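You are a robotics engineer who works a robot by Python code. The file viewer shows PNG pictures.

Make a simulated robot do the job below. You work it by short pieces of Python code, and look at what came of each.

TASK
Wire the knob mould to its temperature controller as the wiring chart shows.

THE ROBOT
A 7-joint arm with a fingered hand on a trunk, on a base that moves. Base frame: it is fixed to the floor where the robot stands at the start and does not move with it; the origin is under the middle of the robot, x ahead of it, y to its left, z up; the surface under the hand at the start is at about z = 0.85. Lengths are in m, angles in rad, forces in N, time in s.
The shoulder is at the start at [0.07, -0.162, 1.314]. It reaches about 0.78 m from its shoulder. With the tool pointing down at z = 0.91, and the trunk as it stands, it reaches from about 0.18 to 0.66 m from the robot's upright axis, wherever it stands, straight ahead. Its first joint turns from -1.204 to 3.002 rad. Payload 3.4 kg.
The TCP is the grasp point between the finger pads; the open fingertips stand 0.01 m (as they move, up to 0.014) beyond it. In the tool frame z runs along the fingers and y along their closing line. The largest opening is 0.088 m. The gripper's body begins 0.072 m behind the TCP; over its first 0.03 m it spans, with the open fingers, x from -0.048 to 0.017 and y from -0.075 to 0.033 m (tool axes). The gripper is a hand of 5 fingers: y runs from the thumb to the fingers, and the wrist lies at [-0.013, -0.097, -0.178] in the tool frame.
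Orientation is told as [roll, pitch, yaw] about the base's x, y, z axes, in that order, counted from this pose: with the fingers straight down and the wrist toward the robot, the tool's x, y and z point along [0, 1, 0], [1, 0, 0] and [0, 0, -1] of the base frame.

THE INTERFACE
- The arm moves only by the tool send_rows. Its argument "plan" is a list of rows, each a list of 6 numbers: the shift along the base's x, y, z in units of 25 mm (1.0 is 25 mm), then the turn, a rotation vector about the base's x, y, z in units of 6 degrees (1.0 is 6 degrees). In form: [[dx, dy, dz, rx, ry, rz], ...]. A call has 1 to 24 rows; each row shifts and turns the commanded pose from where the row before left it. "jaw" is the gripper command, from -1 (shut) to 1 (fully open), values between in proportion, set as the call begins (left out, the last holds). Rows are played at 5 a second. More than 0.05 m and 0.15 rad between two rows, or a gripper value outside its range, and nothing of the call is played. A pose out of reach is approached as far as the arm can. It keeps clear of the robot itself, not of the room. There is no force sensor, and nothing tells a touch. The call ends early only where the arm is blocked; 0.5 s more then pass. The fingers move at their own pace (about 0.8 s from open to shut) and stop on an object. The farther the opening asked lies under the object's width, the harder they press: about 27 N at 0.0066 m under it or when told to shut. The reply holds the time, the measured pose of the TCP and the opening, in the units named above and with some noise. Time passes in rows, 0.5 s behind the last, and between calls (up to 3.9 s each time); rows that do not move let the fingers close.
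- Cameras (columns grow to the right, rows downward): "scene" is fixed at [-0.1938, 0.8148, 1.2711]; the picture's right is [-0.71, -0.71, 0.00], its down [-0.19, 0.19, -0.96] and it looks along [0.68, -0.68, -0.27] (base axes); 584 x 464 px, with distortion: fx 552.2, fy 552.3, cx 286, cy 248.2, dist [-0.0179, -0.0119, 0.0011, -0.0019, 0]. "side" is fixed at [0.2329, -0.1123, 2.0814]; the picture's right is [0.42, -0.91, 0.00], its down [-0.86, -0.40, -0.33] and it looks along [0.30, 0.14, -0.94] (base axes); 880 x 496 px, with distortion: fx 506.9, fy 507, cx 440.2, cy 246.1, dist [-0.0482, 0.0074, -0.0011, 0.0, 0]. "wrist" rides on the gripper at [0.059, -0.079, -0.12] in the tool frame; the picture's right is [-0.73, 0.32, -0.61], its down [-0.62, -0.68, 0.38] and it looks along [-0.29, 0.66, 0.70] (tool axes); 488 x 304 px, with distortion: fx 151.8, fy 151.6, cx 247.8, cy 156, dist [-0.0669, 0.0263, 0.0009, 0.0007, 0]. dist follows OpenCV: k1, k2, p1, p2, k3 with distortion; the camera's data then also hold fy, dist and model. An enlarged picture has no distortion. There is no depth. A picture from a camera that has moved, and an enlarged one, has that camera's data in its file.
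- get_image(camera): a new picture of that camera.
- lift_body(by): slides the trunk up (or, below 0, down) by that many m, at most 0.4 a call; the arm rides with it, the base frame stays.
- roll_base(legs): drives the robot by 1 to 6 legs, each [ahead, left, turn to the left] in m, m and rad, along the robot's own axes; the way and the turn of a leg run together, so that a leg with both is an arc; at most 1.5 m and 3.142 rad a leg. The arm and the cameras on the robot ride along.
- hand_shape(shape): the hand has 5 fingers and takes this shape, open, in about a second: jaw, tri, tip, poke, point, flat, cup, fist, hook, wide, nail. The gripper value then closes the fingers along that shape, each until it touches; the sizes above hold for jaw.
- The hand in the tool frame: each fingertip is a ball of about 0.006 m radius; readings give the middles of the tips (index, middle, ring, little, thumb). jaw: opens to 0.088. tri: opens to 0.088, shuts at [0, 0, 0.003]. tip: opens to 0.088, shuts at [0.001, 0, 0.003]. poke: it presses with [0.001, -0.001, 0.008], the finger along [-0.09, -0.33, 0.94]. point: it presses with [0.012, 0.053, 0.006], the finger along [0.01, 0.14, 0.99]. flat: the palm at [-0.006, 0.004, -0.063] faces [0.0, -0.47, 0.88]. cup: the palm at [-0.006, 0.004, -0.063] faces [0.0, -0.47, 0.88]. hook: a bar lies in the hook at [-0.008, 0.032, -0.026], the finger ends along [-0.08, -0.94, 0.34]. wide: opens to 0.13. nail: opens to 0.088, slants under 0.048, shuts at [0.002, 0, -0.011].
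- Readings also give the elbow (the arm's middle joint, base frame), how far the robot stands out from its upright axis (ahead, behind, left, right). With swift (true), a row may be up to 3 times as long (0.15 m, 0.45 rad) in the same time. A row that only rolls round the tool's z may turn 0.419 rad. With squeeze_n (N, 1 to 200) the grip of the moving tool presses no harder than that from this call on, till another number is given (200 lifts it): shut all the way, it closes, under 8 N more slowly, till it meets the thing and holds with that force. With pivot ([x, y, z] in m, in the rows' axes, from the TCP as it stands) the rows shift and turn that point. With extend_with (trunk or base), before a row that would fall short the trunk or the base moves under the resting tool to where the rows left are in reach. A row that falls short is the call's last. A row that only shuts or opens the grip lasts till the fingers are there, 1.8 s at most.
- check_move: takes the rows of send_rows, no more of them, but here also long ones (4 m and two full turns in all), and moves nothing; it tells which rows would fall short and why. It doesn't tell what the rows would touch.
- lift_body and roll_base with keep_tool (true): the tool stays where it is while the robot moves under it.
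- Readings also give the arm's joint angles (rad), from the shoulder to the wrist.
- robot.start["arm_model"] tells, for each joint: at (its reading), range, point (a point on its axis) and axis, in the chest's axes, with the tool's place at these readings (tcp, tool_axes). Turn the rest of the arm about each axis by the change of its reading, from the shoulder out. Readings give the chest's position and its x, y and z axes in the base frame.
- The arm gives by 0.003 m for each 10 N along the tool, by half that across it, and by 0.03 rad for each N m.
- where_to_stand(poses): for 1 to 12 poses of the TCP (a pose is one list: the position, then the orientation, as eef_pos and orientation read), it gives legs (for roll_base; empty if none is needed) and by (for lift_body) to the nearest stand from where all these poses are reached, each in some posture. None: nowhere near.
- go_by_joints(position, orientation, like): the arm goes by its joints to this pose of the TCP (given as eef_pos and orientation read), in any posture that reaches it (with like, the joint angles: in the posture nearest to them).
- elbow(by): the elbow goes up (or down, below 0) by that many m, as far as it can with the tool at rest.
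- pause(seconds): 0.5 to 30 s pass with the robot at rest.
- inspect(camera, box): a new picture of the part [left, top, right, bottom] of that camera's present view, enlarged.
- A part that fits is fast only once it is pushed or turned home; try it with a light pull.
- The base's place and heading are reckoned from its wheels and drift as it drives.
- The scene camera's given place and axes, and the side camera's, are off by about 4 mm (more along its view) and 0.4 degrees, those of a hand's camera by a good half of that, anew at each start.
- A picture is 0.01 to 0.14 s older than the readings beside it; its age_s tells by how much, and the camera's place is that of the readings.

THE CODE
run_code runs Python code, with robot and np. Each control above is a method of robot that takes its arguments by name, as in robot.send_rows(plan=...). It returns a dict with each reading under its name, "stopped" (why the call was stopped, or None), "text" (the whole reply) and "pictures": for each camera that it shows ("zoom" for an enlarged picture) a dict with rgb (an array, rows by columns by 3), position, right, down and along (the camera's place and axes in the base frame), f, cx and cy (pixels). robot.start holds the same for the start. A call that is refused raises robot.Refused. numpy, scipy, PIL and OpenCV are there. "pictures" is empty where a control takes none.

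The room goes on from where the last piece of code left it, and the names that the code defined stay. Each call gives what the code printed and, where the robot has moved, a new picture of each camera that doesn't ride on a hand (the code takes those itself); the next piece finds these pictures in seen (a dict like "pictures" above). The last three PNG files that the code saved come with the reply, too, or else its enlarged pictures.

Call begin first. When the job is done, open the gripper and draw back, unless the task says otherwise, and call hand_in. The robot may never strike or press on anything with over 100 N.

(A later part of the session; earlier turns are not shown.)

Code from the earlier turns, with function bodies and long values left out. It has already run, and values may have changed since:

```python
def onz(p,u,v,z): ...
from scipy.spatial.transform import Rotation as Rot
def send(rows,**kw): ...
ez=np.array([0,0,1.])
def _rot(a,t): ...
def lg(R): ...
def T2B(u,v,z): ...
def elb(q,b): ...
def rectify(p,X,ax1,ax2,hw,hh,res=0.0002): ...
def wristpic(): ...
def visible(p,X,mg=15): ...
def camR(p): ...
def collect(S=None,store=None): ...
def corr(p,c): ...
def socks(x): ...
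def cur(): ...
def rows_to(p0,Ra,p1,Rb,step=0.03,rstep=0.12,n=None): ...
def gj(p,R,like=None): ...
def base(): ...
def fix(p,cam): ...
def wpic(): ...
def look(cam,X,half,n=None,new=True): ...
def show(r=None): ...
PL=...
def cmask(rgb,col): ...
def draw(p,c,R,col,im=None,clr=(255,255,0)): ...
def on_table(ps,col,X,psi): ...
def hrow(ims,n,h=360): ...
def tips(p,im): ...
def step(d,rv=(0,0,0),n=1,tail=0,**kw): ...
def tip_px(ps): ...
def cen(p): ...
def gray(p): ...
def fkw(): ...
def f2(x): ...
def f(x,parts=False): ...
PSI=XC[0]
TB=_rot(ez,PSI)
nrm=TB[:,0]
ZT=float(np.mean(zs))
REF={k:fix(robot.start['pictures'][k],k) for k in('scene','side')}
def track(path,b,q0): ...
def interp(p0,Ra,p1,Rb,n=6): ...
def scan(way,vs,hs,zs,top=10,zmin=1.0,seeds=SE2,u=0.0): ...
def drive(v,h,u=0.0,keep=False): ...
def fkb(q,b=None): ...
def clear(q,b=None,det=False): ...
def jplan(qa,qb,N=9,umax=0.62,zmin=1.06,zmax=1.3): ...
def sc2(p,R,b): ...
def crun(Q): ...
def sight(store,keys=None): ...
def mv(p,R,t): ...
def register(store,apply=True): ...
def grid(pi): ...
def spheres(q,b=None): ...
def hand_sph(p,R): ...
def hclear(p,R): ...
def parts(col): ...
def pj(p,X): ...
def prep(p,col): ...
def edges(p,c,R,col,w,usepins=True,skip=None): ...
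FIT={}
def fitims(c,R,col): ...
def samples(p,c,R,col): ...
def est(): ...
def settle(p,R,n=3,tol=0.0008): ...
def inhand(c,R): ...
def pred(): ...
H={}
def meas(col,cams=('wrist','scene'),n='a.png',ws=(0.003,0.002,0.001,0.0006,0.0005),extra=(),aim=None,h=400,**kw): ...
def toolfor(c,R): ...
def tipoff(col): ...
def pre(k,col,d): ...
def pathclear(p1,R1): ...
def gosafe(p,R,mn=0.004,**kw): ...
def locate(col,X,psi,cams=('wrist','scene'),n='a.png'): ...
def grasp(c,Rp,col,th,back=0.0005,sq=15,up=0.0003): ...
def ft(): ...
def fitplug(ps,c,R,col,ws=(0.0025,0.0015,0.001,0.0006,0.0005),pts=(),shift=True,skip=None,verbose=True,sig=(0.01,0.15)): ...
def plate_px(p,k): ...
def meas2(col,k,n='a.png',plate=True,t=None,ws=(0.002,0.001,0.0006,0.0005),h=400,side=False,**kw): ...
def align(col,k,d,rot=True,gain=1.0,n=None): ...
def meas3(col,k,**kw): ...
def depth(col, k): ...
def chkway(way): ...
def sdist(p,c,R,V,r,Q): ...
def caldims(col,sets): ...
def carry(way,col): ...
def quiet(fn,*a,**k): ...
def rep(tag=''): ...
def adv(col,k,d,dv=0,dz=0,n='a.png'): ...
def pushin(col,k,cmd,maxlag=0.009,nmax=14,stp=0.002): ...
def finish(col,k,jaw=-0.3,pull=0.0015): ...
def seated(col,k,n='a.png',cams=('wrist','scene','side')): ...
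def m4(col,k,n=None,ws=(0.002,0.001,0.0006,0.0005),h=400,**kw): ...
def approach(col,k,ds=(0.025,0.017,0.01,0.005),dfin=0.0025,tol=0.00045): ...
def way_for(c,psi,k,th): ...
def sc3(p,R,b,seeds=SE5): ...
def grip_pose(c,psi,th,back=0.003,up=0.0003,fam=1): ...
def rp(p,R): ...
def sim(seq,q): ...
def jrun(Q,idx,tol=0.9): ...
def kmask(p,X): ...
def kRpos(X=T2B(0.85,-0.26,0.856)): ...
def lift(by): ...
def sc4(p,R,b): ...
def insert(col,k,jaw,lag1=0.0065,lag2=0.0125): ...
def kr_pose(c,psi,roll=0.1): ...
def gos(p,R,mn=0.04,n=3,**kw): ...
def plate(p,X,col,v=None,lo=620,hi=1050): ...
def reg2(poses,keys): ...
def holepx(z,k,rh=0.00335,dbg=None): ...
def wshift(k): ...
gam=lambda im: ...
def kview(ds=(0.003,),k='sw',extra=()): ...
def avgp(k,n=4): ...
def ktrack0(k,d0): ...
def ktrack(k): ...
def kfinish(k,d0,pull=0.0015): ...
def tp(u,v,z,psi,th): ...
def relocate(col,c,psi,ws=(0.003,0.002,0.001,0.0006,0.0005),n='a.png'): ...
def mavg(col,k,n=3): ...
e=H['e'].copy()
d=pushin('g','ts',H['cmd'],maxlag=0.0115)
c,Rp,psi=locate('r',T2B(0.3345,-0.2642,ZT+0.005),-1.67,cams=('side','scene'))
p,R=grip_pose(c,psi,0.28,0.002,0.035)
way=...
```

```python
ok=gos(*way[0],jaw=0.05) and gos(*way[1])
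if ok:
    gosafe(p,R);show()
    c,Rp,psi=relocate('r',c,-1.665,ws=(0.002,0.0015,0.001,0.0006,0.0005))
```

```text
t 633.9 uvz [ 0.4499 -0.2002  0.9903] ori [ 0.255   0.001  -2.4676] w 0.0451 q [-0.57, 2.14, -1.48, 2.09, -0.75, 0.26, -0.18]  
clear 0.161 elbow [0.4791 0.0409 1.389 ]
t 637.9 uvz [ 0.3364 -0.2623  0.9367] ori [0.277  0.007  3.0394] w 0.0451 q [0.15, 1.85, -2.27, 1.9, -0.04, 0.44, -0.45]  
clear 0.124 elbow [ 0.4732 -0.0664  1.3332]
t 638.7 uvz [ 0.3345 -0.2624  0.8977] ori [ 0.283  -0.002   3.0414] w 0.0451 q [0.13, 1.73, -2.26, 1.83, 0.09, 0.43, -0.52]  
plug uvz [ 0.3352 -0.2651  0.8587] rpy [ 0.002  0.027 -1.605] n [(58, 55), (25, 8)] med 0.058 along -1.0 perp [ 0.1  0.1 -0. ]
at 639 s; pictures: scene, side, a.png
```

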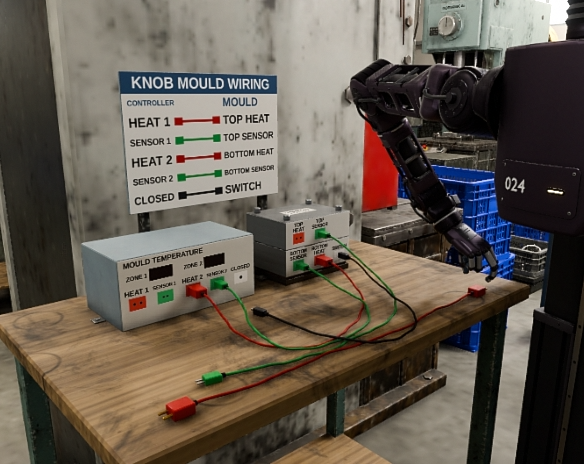

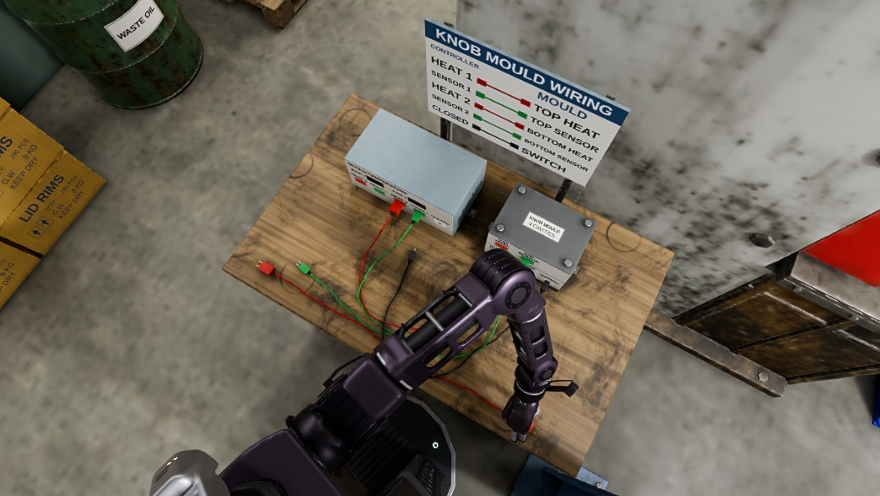

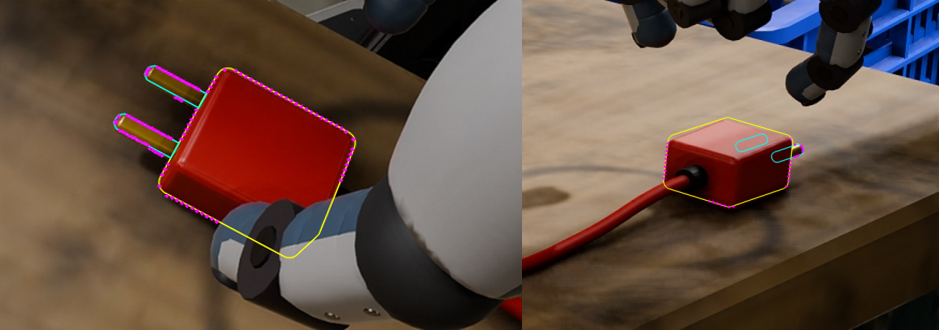

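```python
grasp(c,Rp,'r',0.28,back=0.002,sq=12,up=0.0006)
step([0,0,0.010],n=2,tail=2);ft();meas('r',n=None)
robot.pause(seconds=3);send([[0]*6]);ft()
meas('r')
```

```text
clear [0.135 0.108 0.072 0.048 0.133]
settle err [-0.  -0.7  0.1]
t 642.0 uvz [ 0.3342 -0.2616  0.8625] ori [0.275  0.001  3.0334] w 0.0451 q [0.17, 1.61, -2.32, 1.74, 0.26, 0.44, -0.61]  
in hand [ 2.3 -1.1  4.6] [ 3.141 -0.302  0.004]
0.0206 [[0.0073, 0.0161, 0.0032], [-0.0072, 0.0163, 0.0033], [0.0001, -0.0171, 0.0011]]
w 0.0204 [[7.3, 16.1, 3.2], [-7.2, 16.3, 3.3], [-0.3, -18.8, 1.8]]
plug uvz [ 0.3358 -0.2636  0.8676] rpy [ 0.012 -0.006 -1.581] n [(50, 70), (35, 3)] med 0.078 along -0.1 perp [-0.9 -0.7  0.4]
in hand [ 1.9 -0.8  3.7] [-3.125 -0.269 -0.021]
w 0.0204 [[7.3, 16.1, 3.2], [-7.2, 16.3, 3.3], [-0.3, -18.8, 1.8]]
plug uvz [ 0.3356 -0.2637  0.8675] rpy [ 0.01   0.002 -1.586] n [(50, 72), (35, 2)] med 0.086 along 0.2 perp [-0.9 -0.7  0.4]
in hand [ 2.  -0.8  3.8] [-3.128 -0.277 -0.015]
at 648 s; pictures: scene, side, a.png
```

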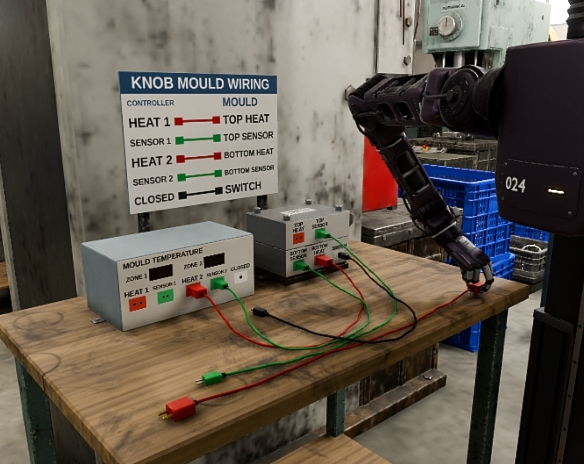

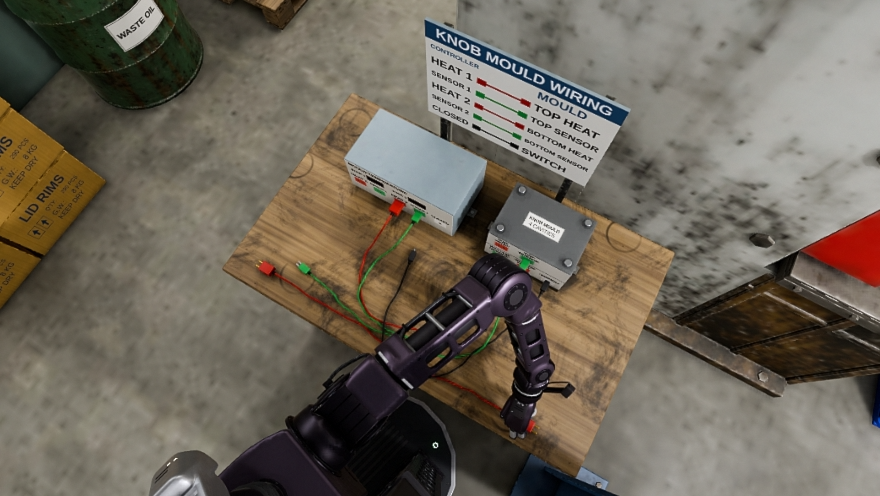

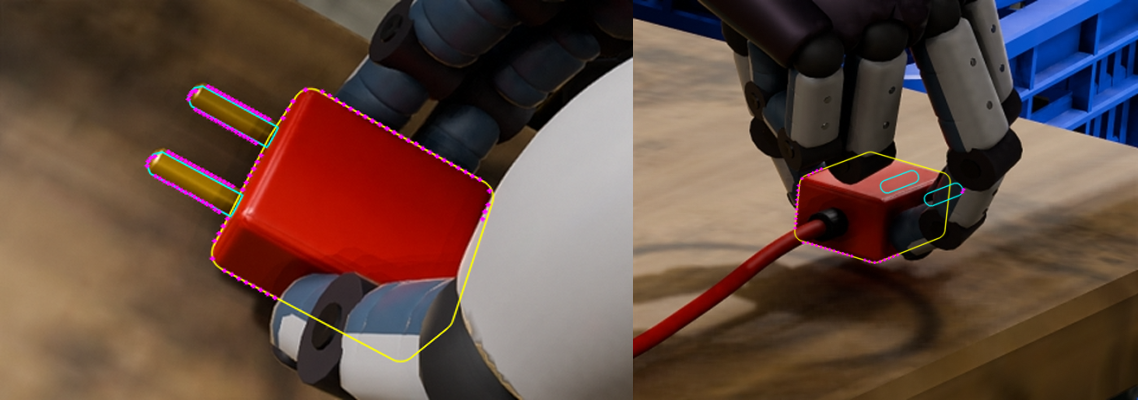

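```python
tgt=pre('th','r',0.035)
wayp=[(T2B(0.41,-0.235,0.93),-1.15),(T2B(0.49,-0.14,0.98),-0.55),(T2B(0.555,-0.04,0.975),-0.15),(tgt,PSI)]
print(chkway([toolfor(c_,_rot(ez,s_)) for c_,s_ in wayp]+[toolfor(pre('th','r',-0.022),TB)]))
ok=carry(wayp[:2],'r');meas('r')
```

```text
n/leg 4 every row is in reach
True
t 650.4 uvz [ 0.4078 -0.2325  0.9348] ori [ 0.279  -0.012  -2.7336] w 0.0205 q [-0.36, 1.92, -1.64, 1.98, -0.77, 0.32, 0.01]  
w 0.0205 [[7.3, 16.1, 3.2], [-7.2, 16.3, 3.3], [-0.3, -18.8, 1.8]]
t 652.7 uvz [ 0.4861 -0.1379  0.9827] ori [ 0.278  -0.011  -2.1426] w 0.0205 q [-0.94, 2.33, -1.15, 2.18, -1.25, 0.1, 0.29]  
w 0.0205 [[7.3, 16.1, 3.2], [-7.2, 16.3, 3.3], [-0.3, -18.8, 1.8]]
plug uvz [ 0.4884 -0.1397  0.9793] rpy [-0.     0.013 -0.494] n [(54, 72), (50, 0)] med 0.064 along -0.5 perp [ 0.  0. -0.]
in hand [1.9 0.5 4.1] [-3.131 -0.291  0.001]
at 653 s; pictures: scene, side, a.png
```

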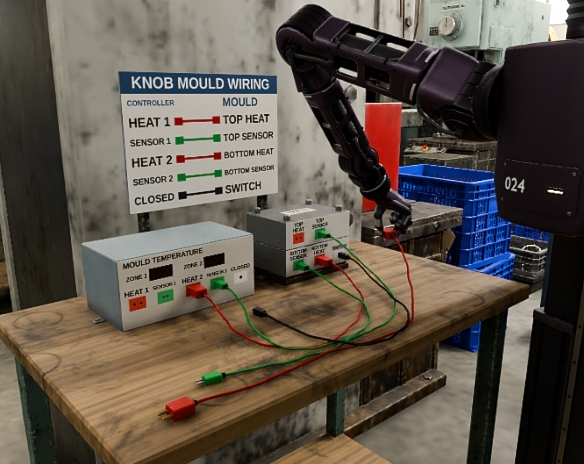

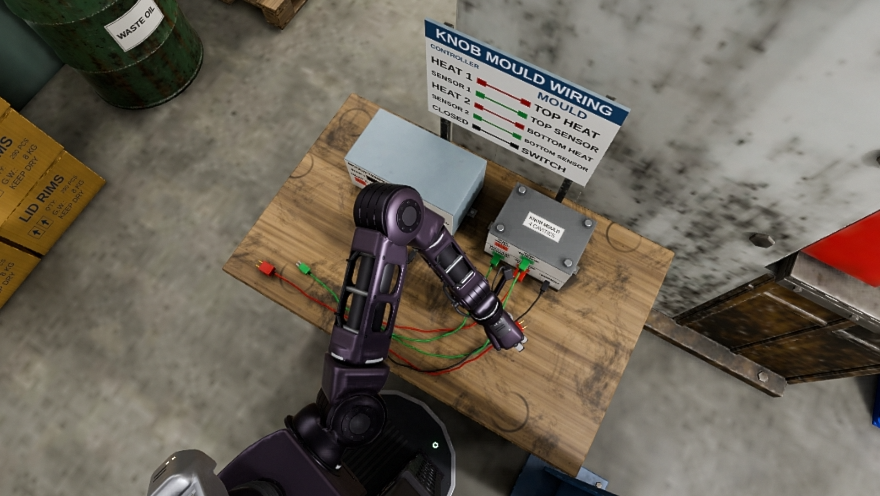

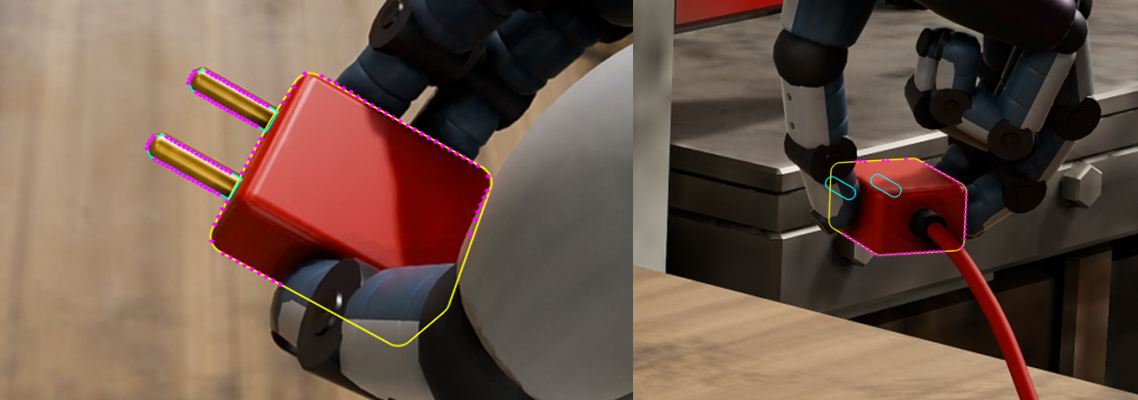

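```python
print(chkway([toolfor(c_,_rot(ez,s_)) for c_,s_ in wayp[2:]]+[toolfor(pre('th','r',-0.022),TB)]))
ok=carry(wayp[2:],'r')
TS=[];m4('r','th',n='a.png')
```

```text
n/leg 8 every row is in reach
True
t 655.8 uvz [ 0.554  -0.0419  0.9813] ori [ 0.293  -0.001  -1.7156] w 0.021 q [-0.48, 2.23, -0.97, 2.13, -1.78, 0.72, 0.43]  
w 0.021 [[5.9, 15.5, 2.6], [-7.2, 16.3, 3.3], [1.1, -18.0, 1.7]]
t 656.9 uvz [ 0.5863 -0.023   0.96  ] ori [ 0.291  -0.015  -1.6476] w 0.0204 q [-0.56, 2.13, -0.83, 1.97, -1.75, 0.79, 0.32]  
w 0.0204 [[5.9, 15.5, 2.6], [-7.2, 16.3, 3.3], [0.5, -18.2, 2.0]]
 tip [-35.55  -0.26  -0.45] rot [ 0.013 -0.019 -0.026] hand [ 1.6 -1.9  5.4] n [(45, 52), (59, 16)] t [-0.9 -1.5  0.6] perp [ 0.3  0.5 -0.4]
at 657 s; pictures: scene, side, a.png
```

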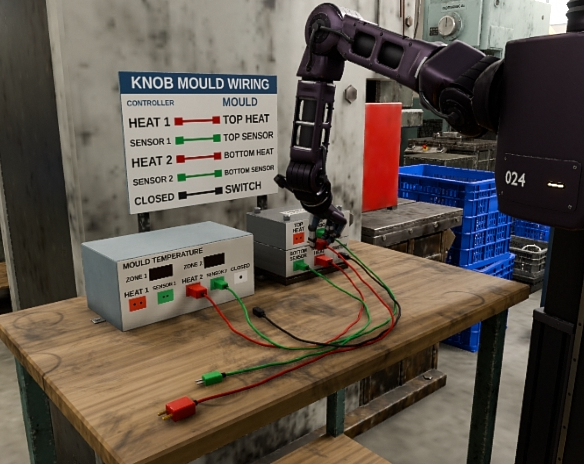

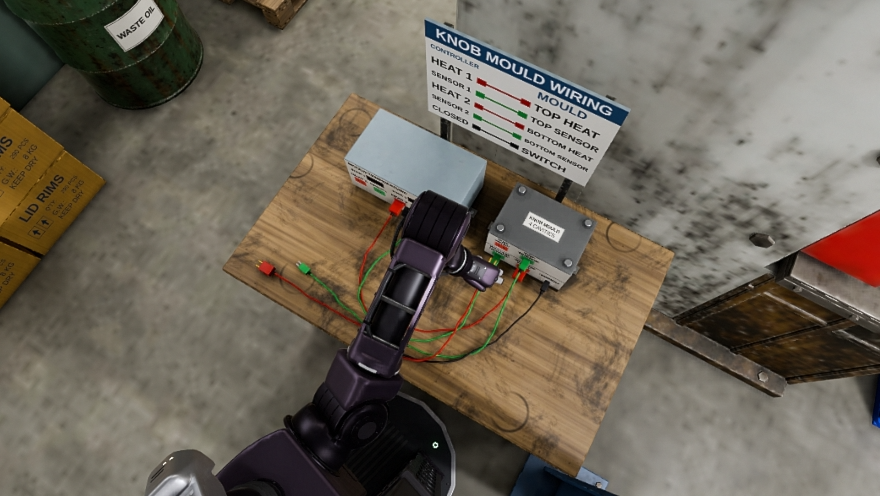

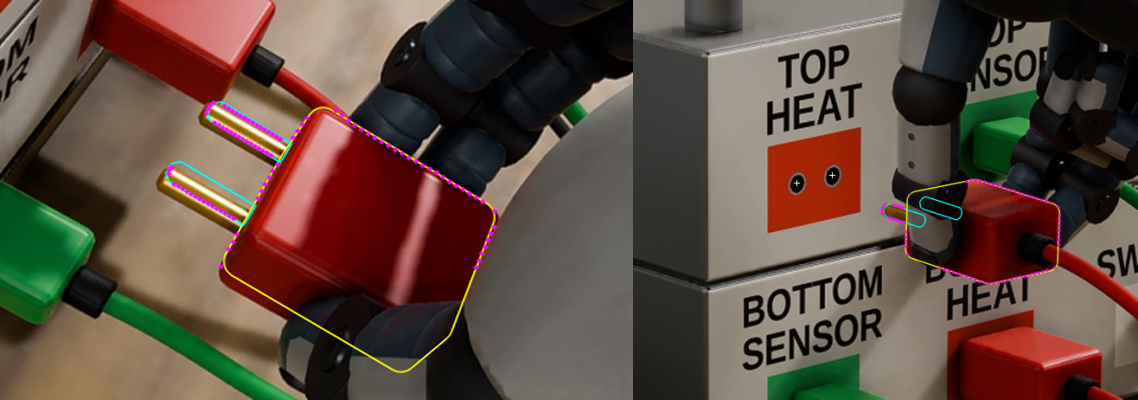

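```python
H['x']=np.array([0.002,-0.0008,0.0038])
m4('r','th',n='a.png',ws=(0.004,0.003,0.002,0.0012,0.001,0.0006,0.0005))
```

```text
tip [-36.26   1.17  -0.13] rot [ 0.013 -0.02  -0.002] hand [ 1.  -2.6  4.9] n [(48, 68), (57, 17)] t [-0.9 -1.5  0.6] perp [ 0.1  0.1 -0.1]
at 657 s; pictures: a.png
```

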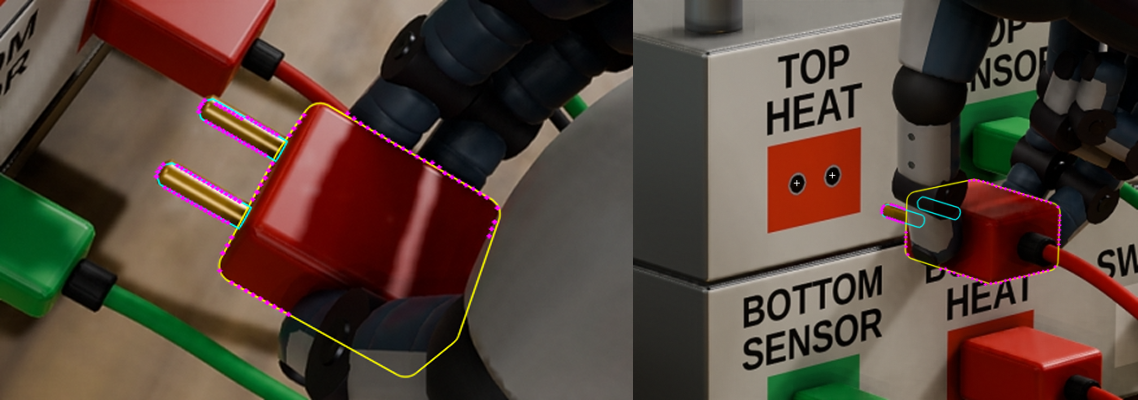

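```python
m4.__defaults__=(None,(0.003,0.002,0.0012,0.001,0.0006,0.0005),400)
approach('r','th');show();ft()
p,R=cur();print(hclear(p+0.018*nrm,R))
```

```text
tip [-25.8    0.03  -1.07] rot [ 0.002 -0.022  0.006] hand [1.6 0.5 3.7] n [(47, 68), (60, 17)] t [ 0.2 -0.   0.1] perp [ 0.  0. -0.]
 tip [-17.75  -0.55  -0.72] rot [-0.01   0.    -0.007] hand [ 1.7 -1.2  5.1] n [(49, 70), (60, 16)] t [-1.2 -0.  -0.2] perp [ 0.1  0.1 -0.1]
 tip [-10.68   0.55   0.13] rot [-0.002  0.003 -0.008] hand [ 0.4 -1.4  5.4] n [(43, 70), (58, 16)] t [-0.6 -1.3  0.7] perp [ 0.1  0.1 -0.1]
 tip [-4.94 -1.01 -0.4 ] rot [-0.004  0.009 -0.012] hand [ 0.2 -0.1  4.4] n [(43, 70), (54, 11)] t [-0.   0.1 -0.1] perp [ 0.1  0.1 -0.1]
 tip [-2.86  0.21 -0.54] rot [ 0.001  0.001 -0.006] hand [ 2.3 -2.6  4.3] n [(42, 70), (57, 13)] t [-1.4 -1.4  0.7] perp [ 0.2  0.3 -0.2]
 tip [-2.32 -0.36  1.28] rot [ 0.011 -0.005 -0.007] hand [ 1.2 -2.2  6. ] n [(42, 70), (54, 9)] t [-1.2 -2.1  1.2] perp [ 0.2  0.3 -0.2]
 tip [-2.64  1.42  0.09] rot [0.001 0.014 0.019] hand [ 1.9 -1.3  5.2] n [(46, 72), (55, 17)] t [-1.1 -0.9  0.4] perp [ 0.  0. -0.]
 tip [-2.14  0.1  -0.76] rot [0.003 0.014 0.016] hand [2.8 0.1 4.6] n [(48, 72), (55, 16)] t [-1.6 -0.2  0. ] perp [ 0.1  0.2 -0.1]
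 tip [-2.6  -0.36 -0.18] rot [0.011 0.011 0.017] hand [ 1.8 -1.3  4.5] n [(47, 72), (55, 14)] t [-1.7 -0.3  0. ] perp [ 0.1  0.1 -0.1]
t 665.0 uvz [ 0.6201 -0.025   0.9609] ori [ 0.271  -0.023  -1.6576] w 0.0196 q [-0.55, 2.09, -0.82, 1.8, -1.61, 0.8, 0.1]  
w 0.0196 [[6.7, 15.2, 4.4], [-7.2, 16.3, 3.3], [0.5, -18.2, 2.0]]
[0.114 0.082 0.045 0.026 0.084]
at 665 s; pictures: scene, side, a.png
```

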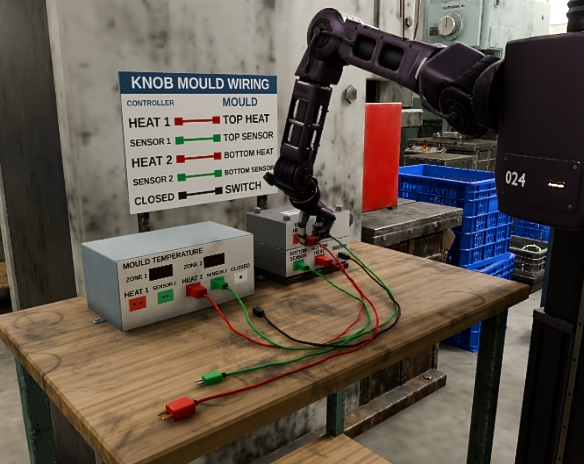

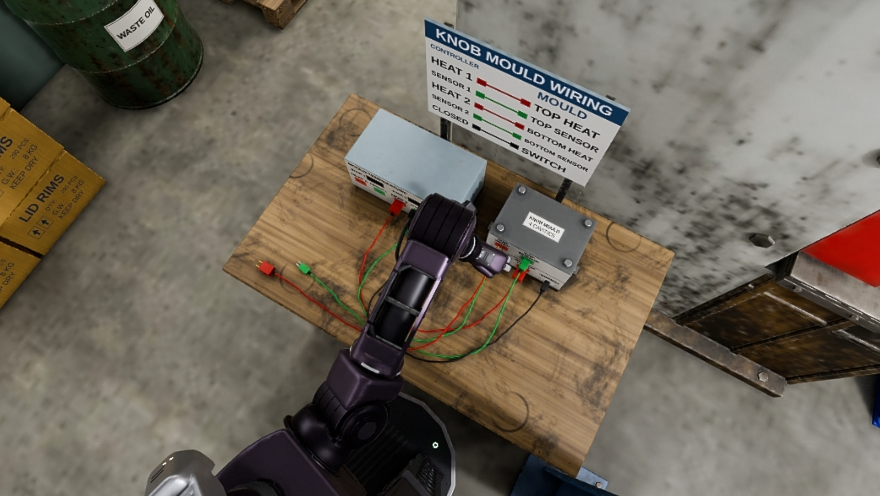

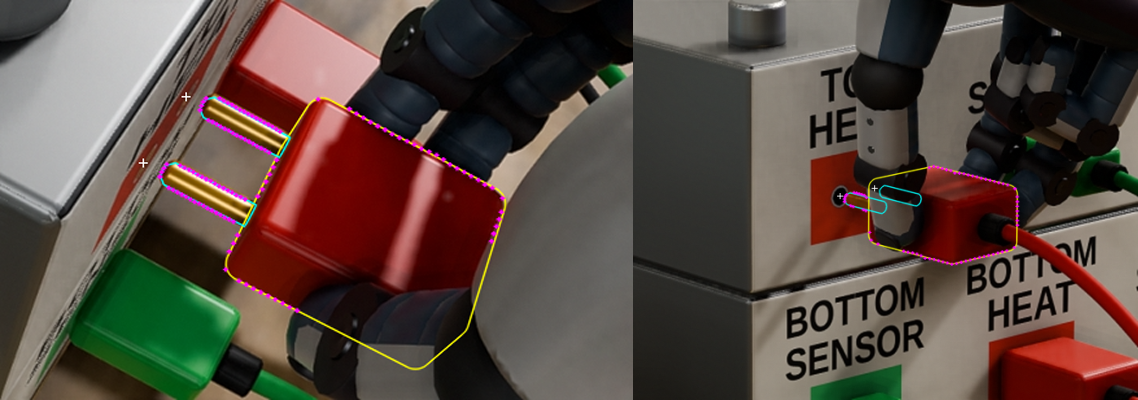

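```python
e=H['e'].copy();step(TB@np.array([-e[0],-0.6*e[1],-0.6*e[2]]),tail=2);H['e'][0]=0.0
d=pushin('r','th',0.0,maxlag=0.0058,nmax=7)
```

```text
cmd 2.0 depth 2.03 tcp [-30.2  -0.6   4.5] fy [ 16.7  16.3 -18.2]
cmd 4.0 depth 2.83 tcp [-29.   -0.9   4.1] fy [ 14.9  16.3 -18.2]
cmd 6.0 depth 2.63 tcp [-27.4  -2.    5. ] fy [ 15.4  16.3 -17.6]
cmd 8.0 depth 6.01 tcp [-25.3  -1.6   5.2] fy [ 15.4  16.3 -17.9]
cmd 10.0 depth 6.69 tcp [-23.5  -2.8   3.4] fy [ 15.2  16.3 -18.2]
cmd 12.0 depth 7.14 tcp [-23.1  -2.5   3.3] fy [ 15.2  16.3 -18.2]
cmd 14.0 depth 7.84 tcp [-22.1  -1.4   4.7] fy [ 15.2  16.3 -18.2]
at 671 s; pictures: scene, side, a.png
```

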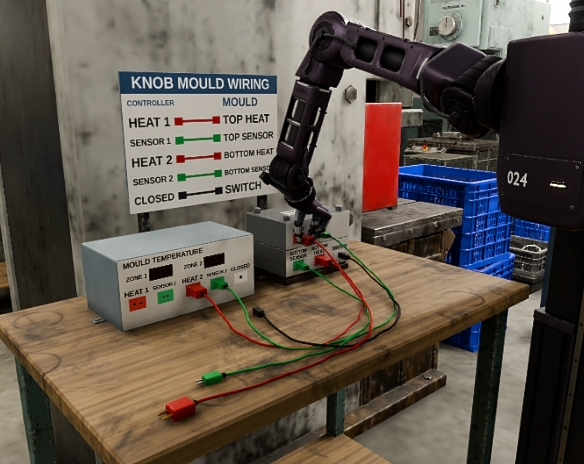

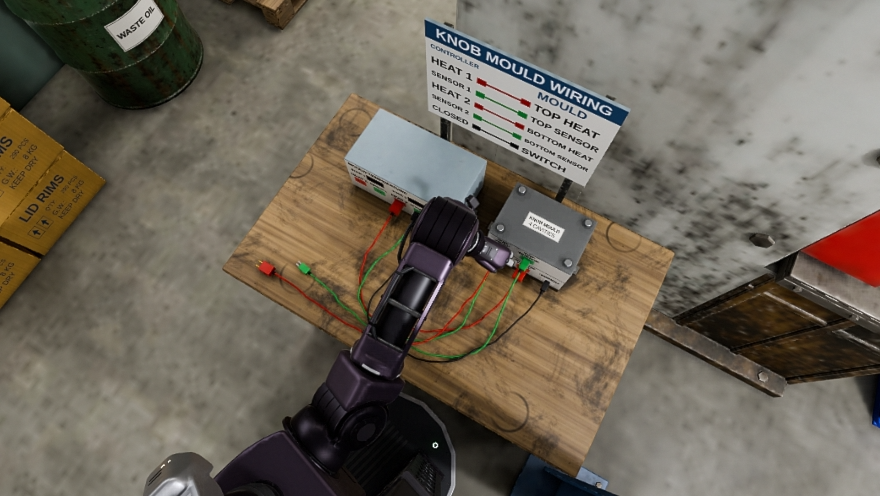

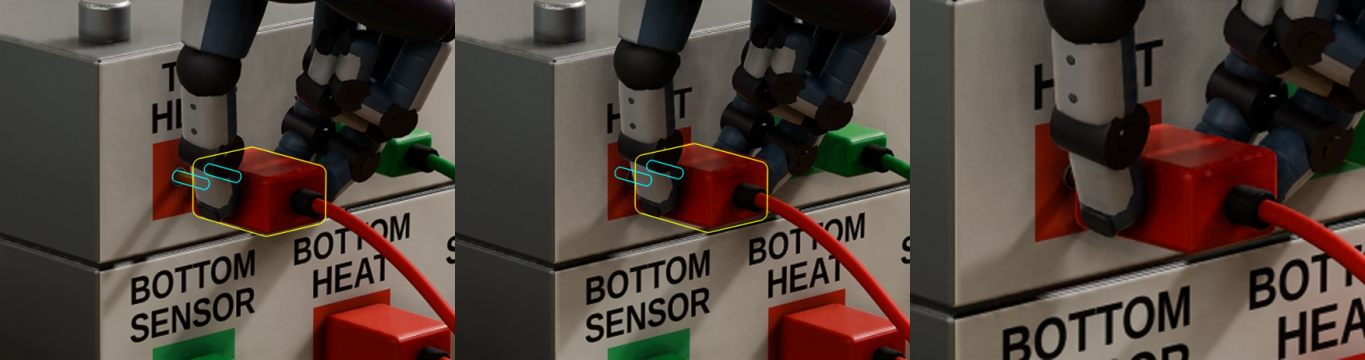

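```python
send([[0]*6]*2,jaw=-1,squeeze_n=18);ft()
d=pushin('r','th',H['cmd'],maxlag=0.012)
if d>PL['r']['pl']-0.0006:finish('r','th',jaw=-0.12)
```

```text
w 0.0194 [[6.6, 15.3, 2.6], [-7.2, 15.1, 2.2], [-0.7, -18.2, 2.1]]
cmd 16.0 depth 8.73 tcp [-20.1  -2.5   4.1] fy [ 15.3  15.  -18.2]
cmd 18.0 depth 11.3 tcp [-18.1  -2.4   3.7] fy [ 15.3  15.  -18.2]
cmd 20.0 depth 13.3 tcp [-16.7  -0.4   4.3] fy [ 15.3  15.  -18.2]
cmd 22.0 depth 13.97 tcp [-16.5  -1.6   4.6] fy [ 15.3  15.  -18.2]
push 23.5 14.26
push 25.0 14.31
after light pull 14.35 [-0.0178 -0.0007  0.0036]
t 682.3 uvz [ 0.5599 -0.0261  1.0053] ori [ 0.272  -0.02   -1.6566] w 0.0388 q [-0.45, 2.29, -0.95, 2.13, -1.7, 0.74, 0.3]  
th gap/offset mm [ 0.25 -0.06 -0.03] rot [ 0.003  0.01  -0.003] [55, 45, 57]
at 682 s; pictures: scene, side, a.png
```

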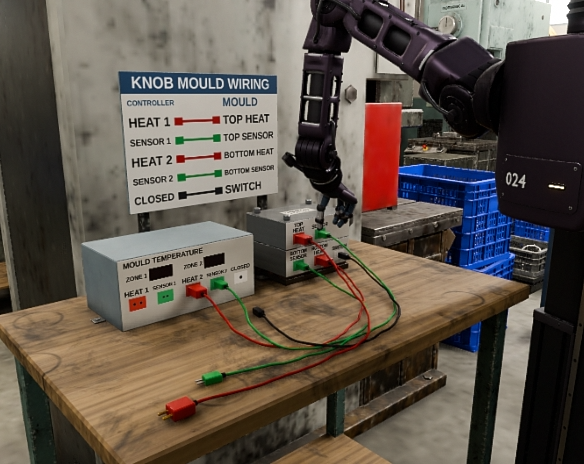

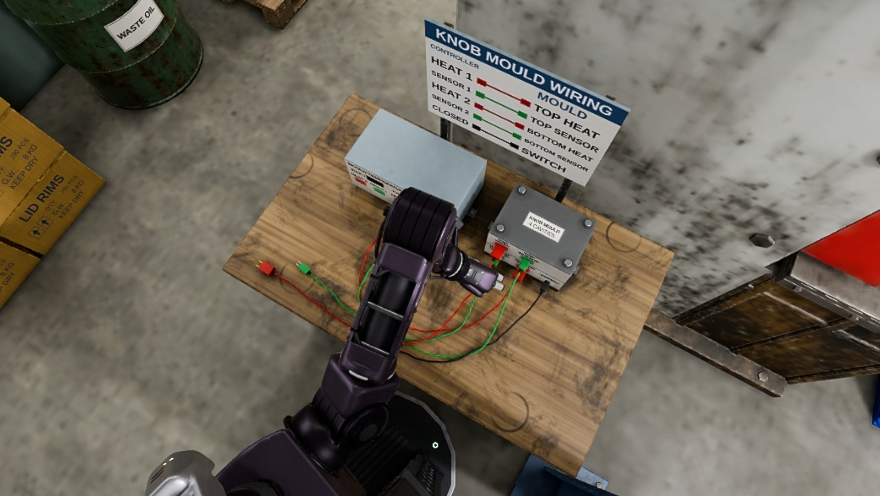

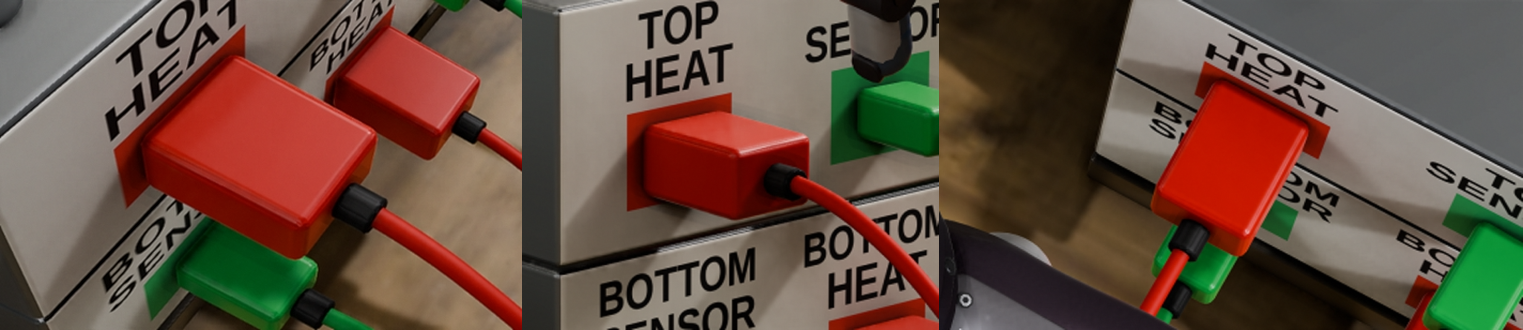

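```python
base()
X=T2B(0.55,0.17,ZT)
hrow([look('scene',X,60)['rgb'],look('side',T2B(0.37,0.43,ZT),50)['rgb']],'a.png',460)
```

```text
at 682 s; pictures: a.png
```

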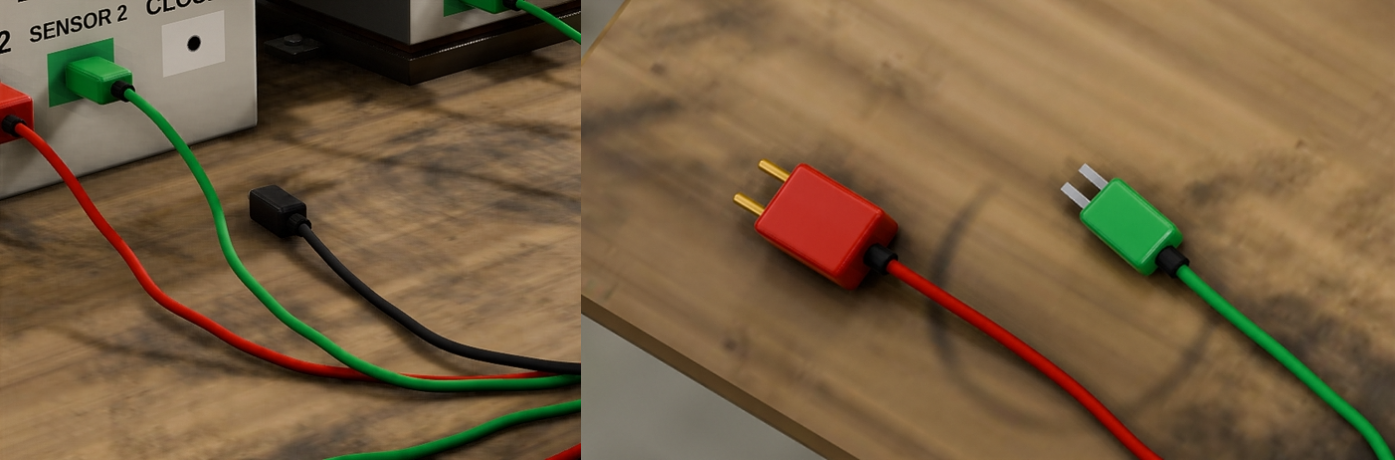

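```python
X=onz(REF['scene'],259.5,312.5,ZT+0.007);print(TB.T@X)
z=look('scene',X,16);bestf=None
for ps_ in(-0.4,-0.2,0,0.2):
    c,R=quiet(fitplug,[z],X,_rot(ez,ps_),'k',ws=(0.004,0.002,0.001,0.0006),sig=(0.003,0.1));print(TB.T@c,np.round(Rot.from_matrix(R).as_euler('xyz'),2),len(FIT['E'][0]))
hrow(fitims(c,R,'k'),'a.png',400)
print(np.round(base(),3))
wayk=[tp(0.565,0.17,0.93,-0.1,0.24),tp(0.565,0.17,0.862,-0.1,0.24),tp(0.59,0.1425,0.903,PSI,0.24),tp(0.645,0.1425,0.903,PSI,0.24)]
res=scan(wayk,[0,0.08,0.17,0.25],[1.2,1.45,1.75],[1.2,1.27],top=14)
```

```text
[0.5536 0.1719 0.8561]
[0.5541 0.1741 0.857 ] [-0.04 -0.   -0.25] 45
[0.5545 0.1739 0.8569] [-0.04 -0.   -0.25] 46
[0.5544 0.1739 0.8569] [-0.04 -0.   -0.25] 46
[0.5545 0.1738 0.8568] [-0.05 -0.   -0.24] 45
[0.015 0.012 1.21  1.27 ]
0.71 (0.25, 1.75, 1.2) [1.7, 1.3, 1.8, 1.8, -1.5, -0.5, 0.4] [2.0, 1.5, 1.7, 1.3, -2.1, -0.5, 1.0] [1.2  1.19]
0.62 (0.17, 1.75, 1.2) [2.3, 1.1, 1.6, 1.9, 0.8, 0.2, -1.9] [2.0, 1.4, 1.7, 1.4, 0.7, 0.4, -1.8] [1.27 1.21]
0.61 (0.08, 1.75, 1.27) [0.4, 1.9, -1.9, 1.7, -1.5, 0.8, 0.1] [-0.2, 1.7, -1.7, 1.2, -0.8, 0.6, -0.5] [1.35 1.28]
0.6 (0.25, 1.45, 1.27) [0.4, 2.0, -1.9, 1.8, -1.9, 0.7, 0.2] [-0.2, 1.7, -1.7, 1.4, -1.3, 0.4, -0.3] [1.36 1.3 ]
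0.53 (0.17, 1.2, 1.2) [1.4, 0.2, 1.9, 2.0, -1.7, -0.8, 0.9] [1.4, 0.4, 1.9, 1.6, -1.8, -0.7, 1.1] [1.15 1.15]
0.51 (0.08, 1.45, 1.2) [1.5, 0.4, 1.9, 1.9, -2.0, -0.7, 1.2] [1.4, 0.6, 1.9, 1.5, -2.0, -0.8, 1.3] [1.18 1.15]
0.51 (0.17, 1.2, 1.27) [1.2, 0.1, 1.9, 1.9, -1.5, -0.8, 1.0] [1.1, 0.4, 2.0, 1.5, -1.7, -0.8, 1.2] [1.16 1.15]
0.5 (0.25, 1.2, 1.2) [1.4, 0.4, 1.9, 2.0, -1.4, -0.8, 0.6] [1.4, 0.6, 2.0, 1.6, -1.7, -0.7, 0.8] [1.14 1.14]
0.49 (0, 1.45, 1.2) [1.5, 0.3, 1.9, 1.7, -2.2, -0.9, 1.6] [1.4, 0.5, 1.9, 1.4, -2.1, -0.9, 1.6] [1.18 1.15]
0.49 (0, 1.45, 1.2) [1.7, 0.3, 2.0, 1.7, 0.8, 0.8, -1.5] [1.5, 0.5, 2.0, 1.4, 0.9, 0.9, -1.5] [1.22 1.17]
0.49 (0.17, 1.75, 1.2) [1.7, 1.1, 1.9, 1.9, -1.7, -0.5, 0.7] [1.7, 1.3, 1.9, 1.4, -2.3, -0.5, 1.2] [1.21 1.2 ]
0.48 (0.25, 1.45, 1.2) [2.3, 1.0, 1.8, 2.0, 0.6, 0.0, -1.9] [2.1, 1.2, 1.9, 1.5, 0.5, 0.2, -1.8] [1.3  1.24]
0.48 (0, 1.45, 1.27) [1.4, 0.3, 2.1, 1.6, 1.0, 0.8, -1.5] [1.2, 0.5, 2.0, 1.2, 1.1, 0.9, -1.4] [1.21 1.17]
0.48 (0.08, 1.45, 1.27) [1.2, 0.3, 2.0, 1.8, -1.7, -0.8, 1.3] [1.1, 0.6, 2.0, 1.3, -1.8, -0.9, 1.4] [1.17 1.15]
at 682 s; pictures: a.png
```

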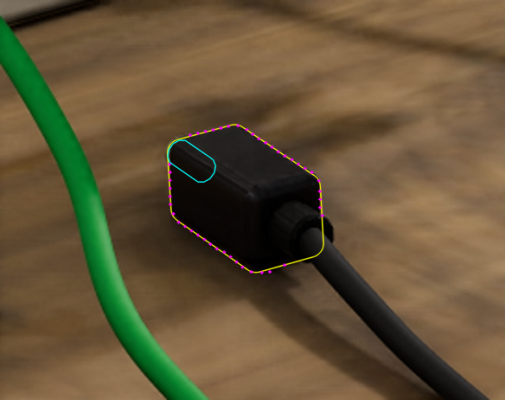

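```python
gos(*tp(0.52,-0.04,1.05,PSI-0.35,0.24),jaw=-0.25)
drive(0.17,1.6);show()
```

```text
t 684.6 uvz [ 0.5199 -0.038   1.0491] ori [ 0.242   0.     -2.0026] w 0.0336 q [-0.3, 2.4, -1.04, 2.17, -1.25, 0.8, 0.14]  
clear 0.176 elbow [0.4258 0.0544 1.4692]
base uv [0.002  0.1708 0.    ] (np.float64(1.6061021200296286), np.float64(1.2697860196199706))
t 687.4 uvz [0.4887 0.3195 1.048 ] ori [ 0.239  -0.005  -1.6086] w 0.0336 q [-0.3, 2.4, -1.03, 2.17, -1.24, 0.81, 0.14]
at 687 s; pictures: scene, side
```

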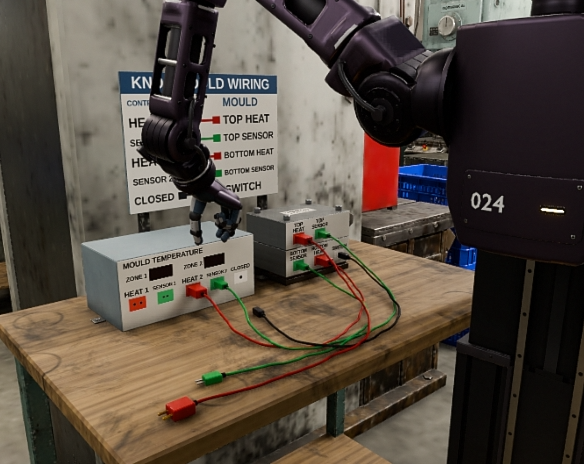

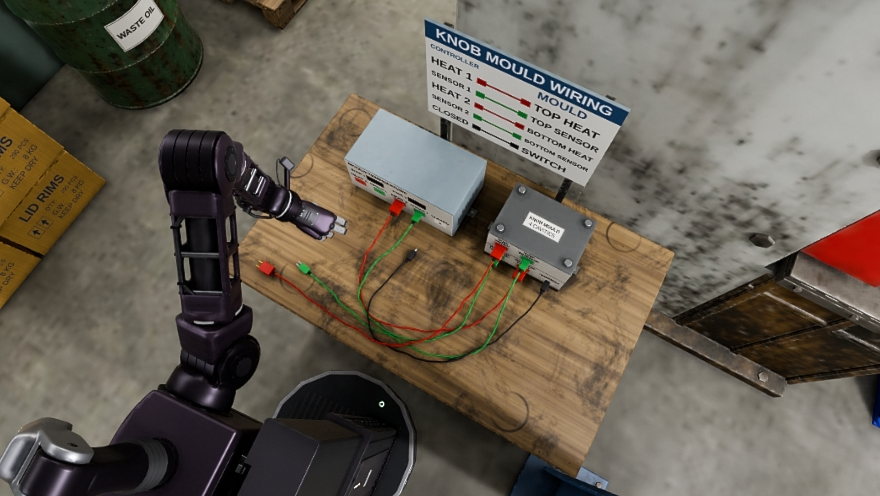

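```python
kL=locate('k',T2B(0.5545,0.174,0),-0.25,cams=('side','scene'),n='b.png')
g2L=locate('g',T2B(0.3935,0.393,0),1.49,cams=('side','scene'),n=None)
r2L=locate('r',T2B(0.345,0.471,0),1.48,cams=('side','scene'),n=None)
hrow([look('side',T2B(0.42,0.1,ZT),110)['rgb']],'c.png',700)
reg2([tp(0.52,0.33,0.96,PSI,0.24),tp(0.54,0.28,0.97,PSI+0.2,0.24),tp(0.53,0.22,0.97,PSI+0.3,0.24)],['h1','s1']);show()
```

```text
plug uvz [0.5569 0.1715 0.8556] rpy [ 0.062 -0.022 -0.138] n [(51, 18), (36, 1)] med 0.097 along 0.0 perp [0. 0. 0.]
plug uvz [0.3924 0.3892 0.8553] psi 1.323 rms 0.09
plug uvz [0.3924 0.3892 0.8558] rpy [ 0.032 -0.005  1.395] n [(55, 58), (52, 62)] med 0.07 along 0.0 perp [0. 0. 0.]
plug uvz [0.3447 0.4712 0.8583] psi 1.482 rms 0.07
plug uvz [0.3449 0.4717 0.8577] rpy [0.027 0.007 1.551] n [(79, 52), (74, 66)] med 0.072 along 0.0 perp [0. 0. 0.]
[('h1', 826), ('s1', 802)]
[('h1', 815), ('s1', 787)]
[('s1', 808)]
drift uvz [ 0.0012  0.0029 -0.0009] yaw 0.0007 rms 1.16 5
t 690.5 uvz [0.5323 0.2231 0.9677] ori [ 0.241   0.002  -1.3469] w 0.0336 q [-0.38, 2.12, -1.37, 2.14, -2.17, 0.52, 0.64]
at 690 s; pictures: scene, side, b.png, c.png
```

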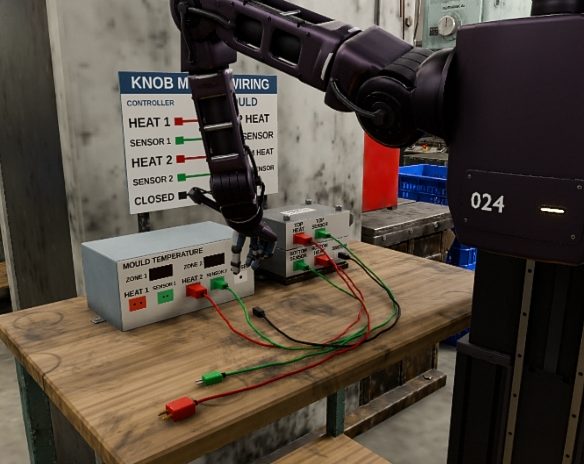

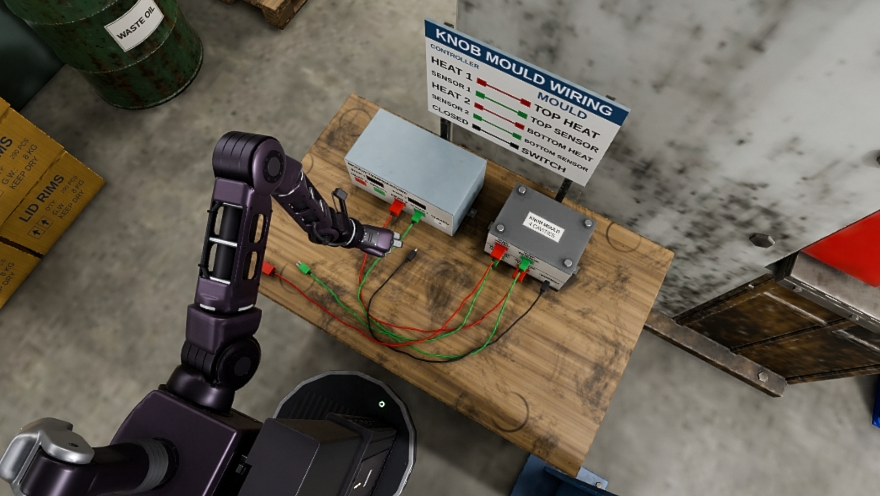

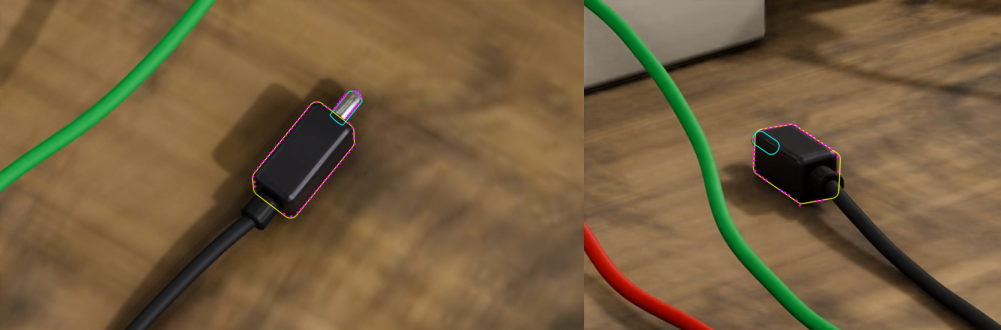

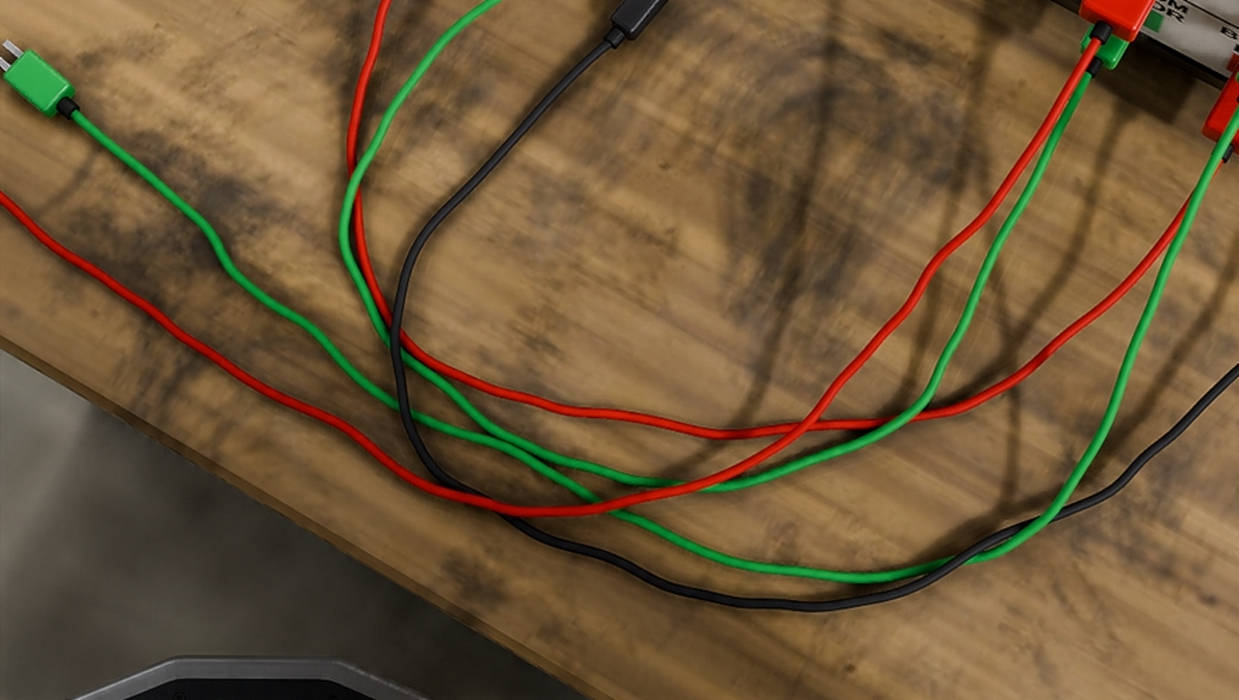

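```python
c,Rp,psi=kL
p,R=grip_pose(c,psi,0.24,0.0015,0.035)
print(chkway([(p+[0,0,0.03],R),(p-[0,0,0.035],R),tp(0.59,0.1425,0.903,PSI,0.24),tp(0.65,0.1425,0.903,PSI,0.24)]),hclear(*tp(0.643,0.1425,0.903,PSI,0.24)))
gos(p+[0,0,0.03],R,jaw=-0.35);gosafe(p,R);show()
c,Rp,psi=relocate('k',c,psi,ws=(0.003,0.002,0.0015,0.001,0.0006,0.0005))
```

```text
n/leg 6 every row is in reach
True [0.064 0.04  0.016 0.012 0.035]
t 692.9 uvz [0.5552 0.1699 0.9247] ori [ 0.24   -0.005  -1.7849] w 0.0287 q [-0.47, 1.93, -1.38, 1.81, -1.32, 0.41, 0.13]  
clear 0.081 elbow [0.4434 0.3411 1.3462]
t 693.6 uvz [0.5537 0.169  0.8956] ori [ 0.241   0.004  -1.7929] w 0.0287 q [-0.49, 1.85, -1.33, 1.75, -1.39, 0.43, 0.21]  
plug uvz [0.5575 0.1715 0.8555] rpy [-0.157 -0.013 -0.137] n [(32, 20), (36, 0)] med 0.095 along -0.6 perp [-0.2 -0.5  0.2]
at 694 s; pictures: scene, side, a.png
```

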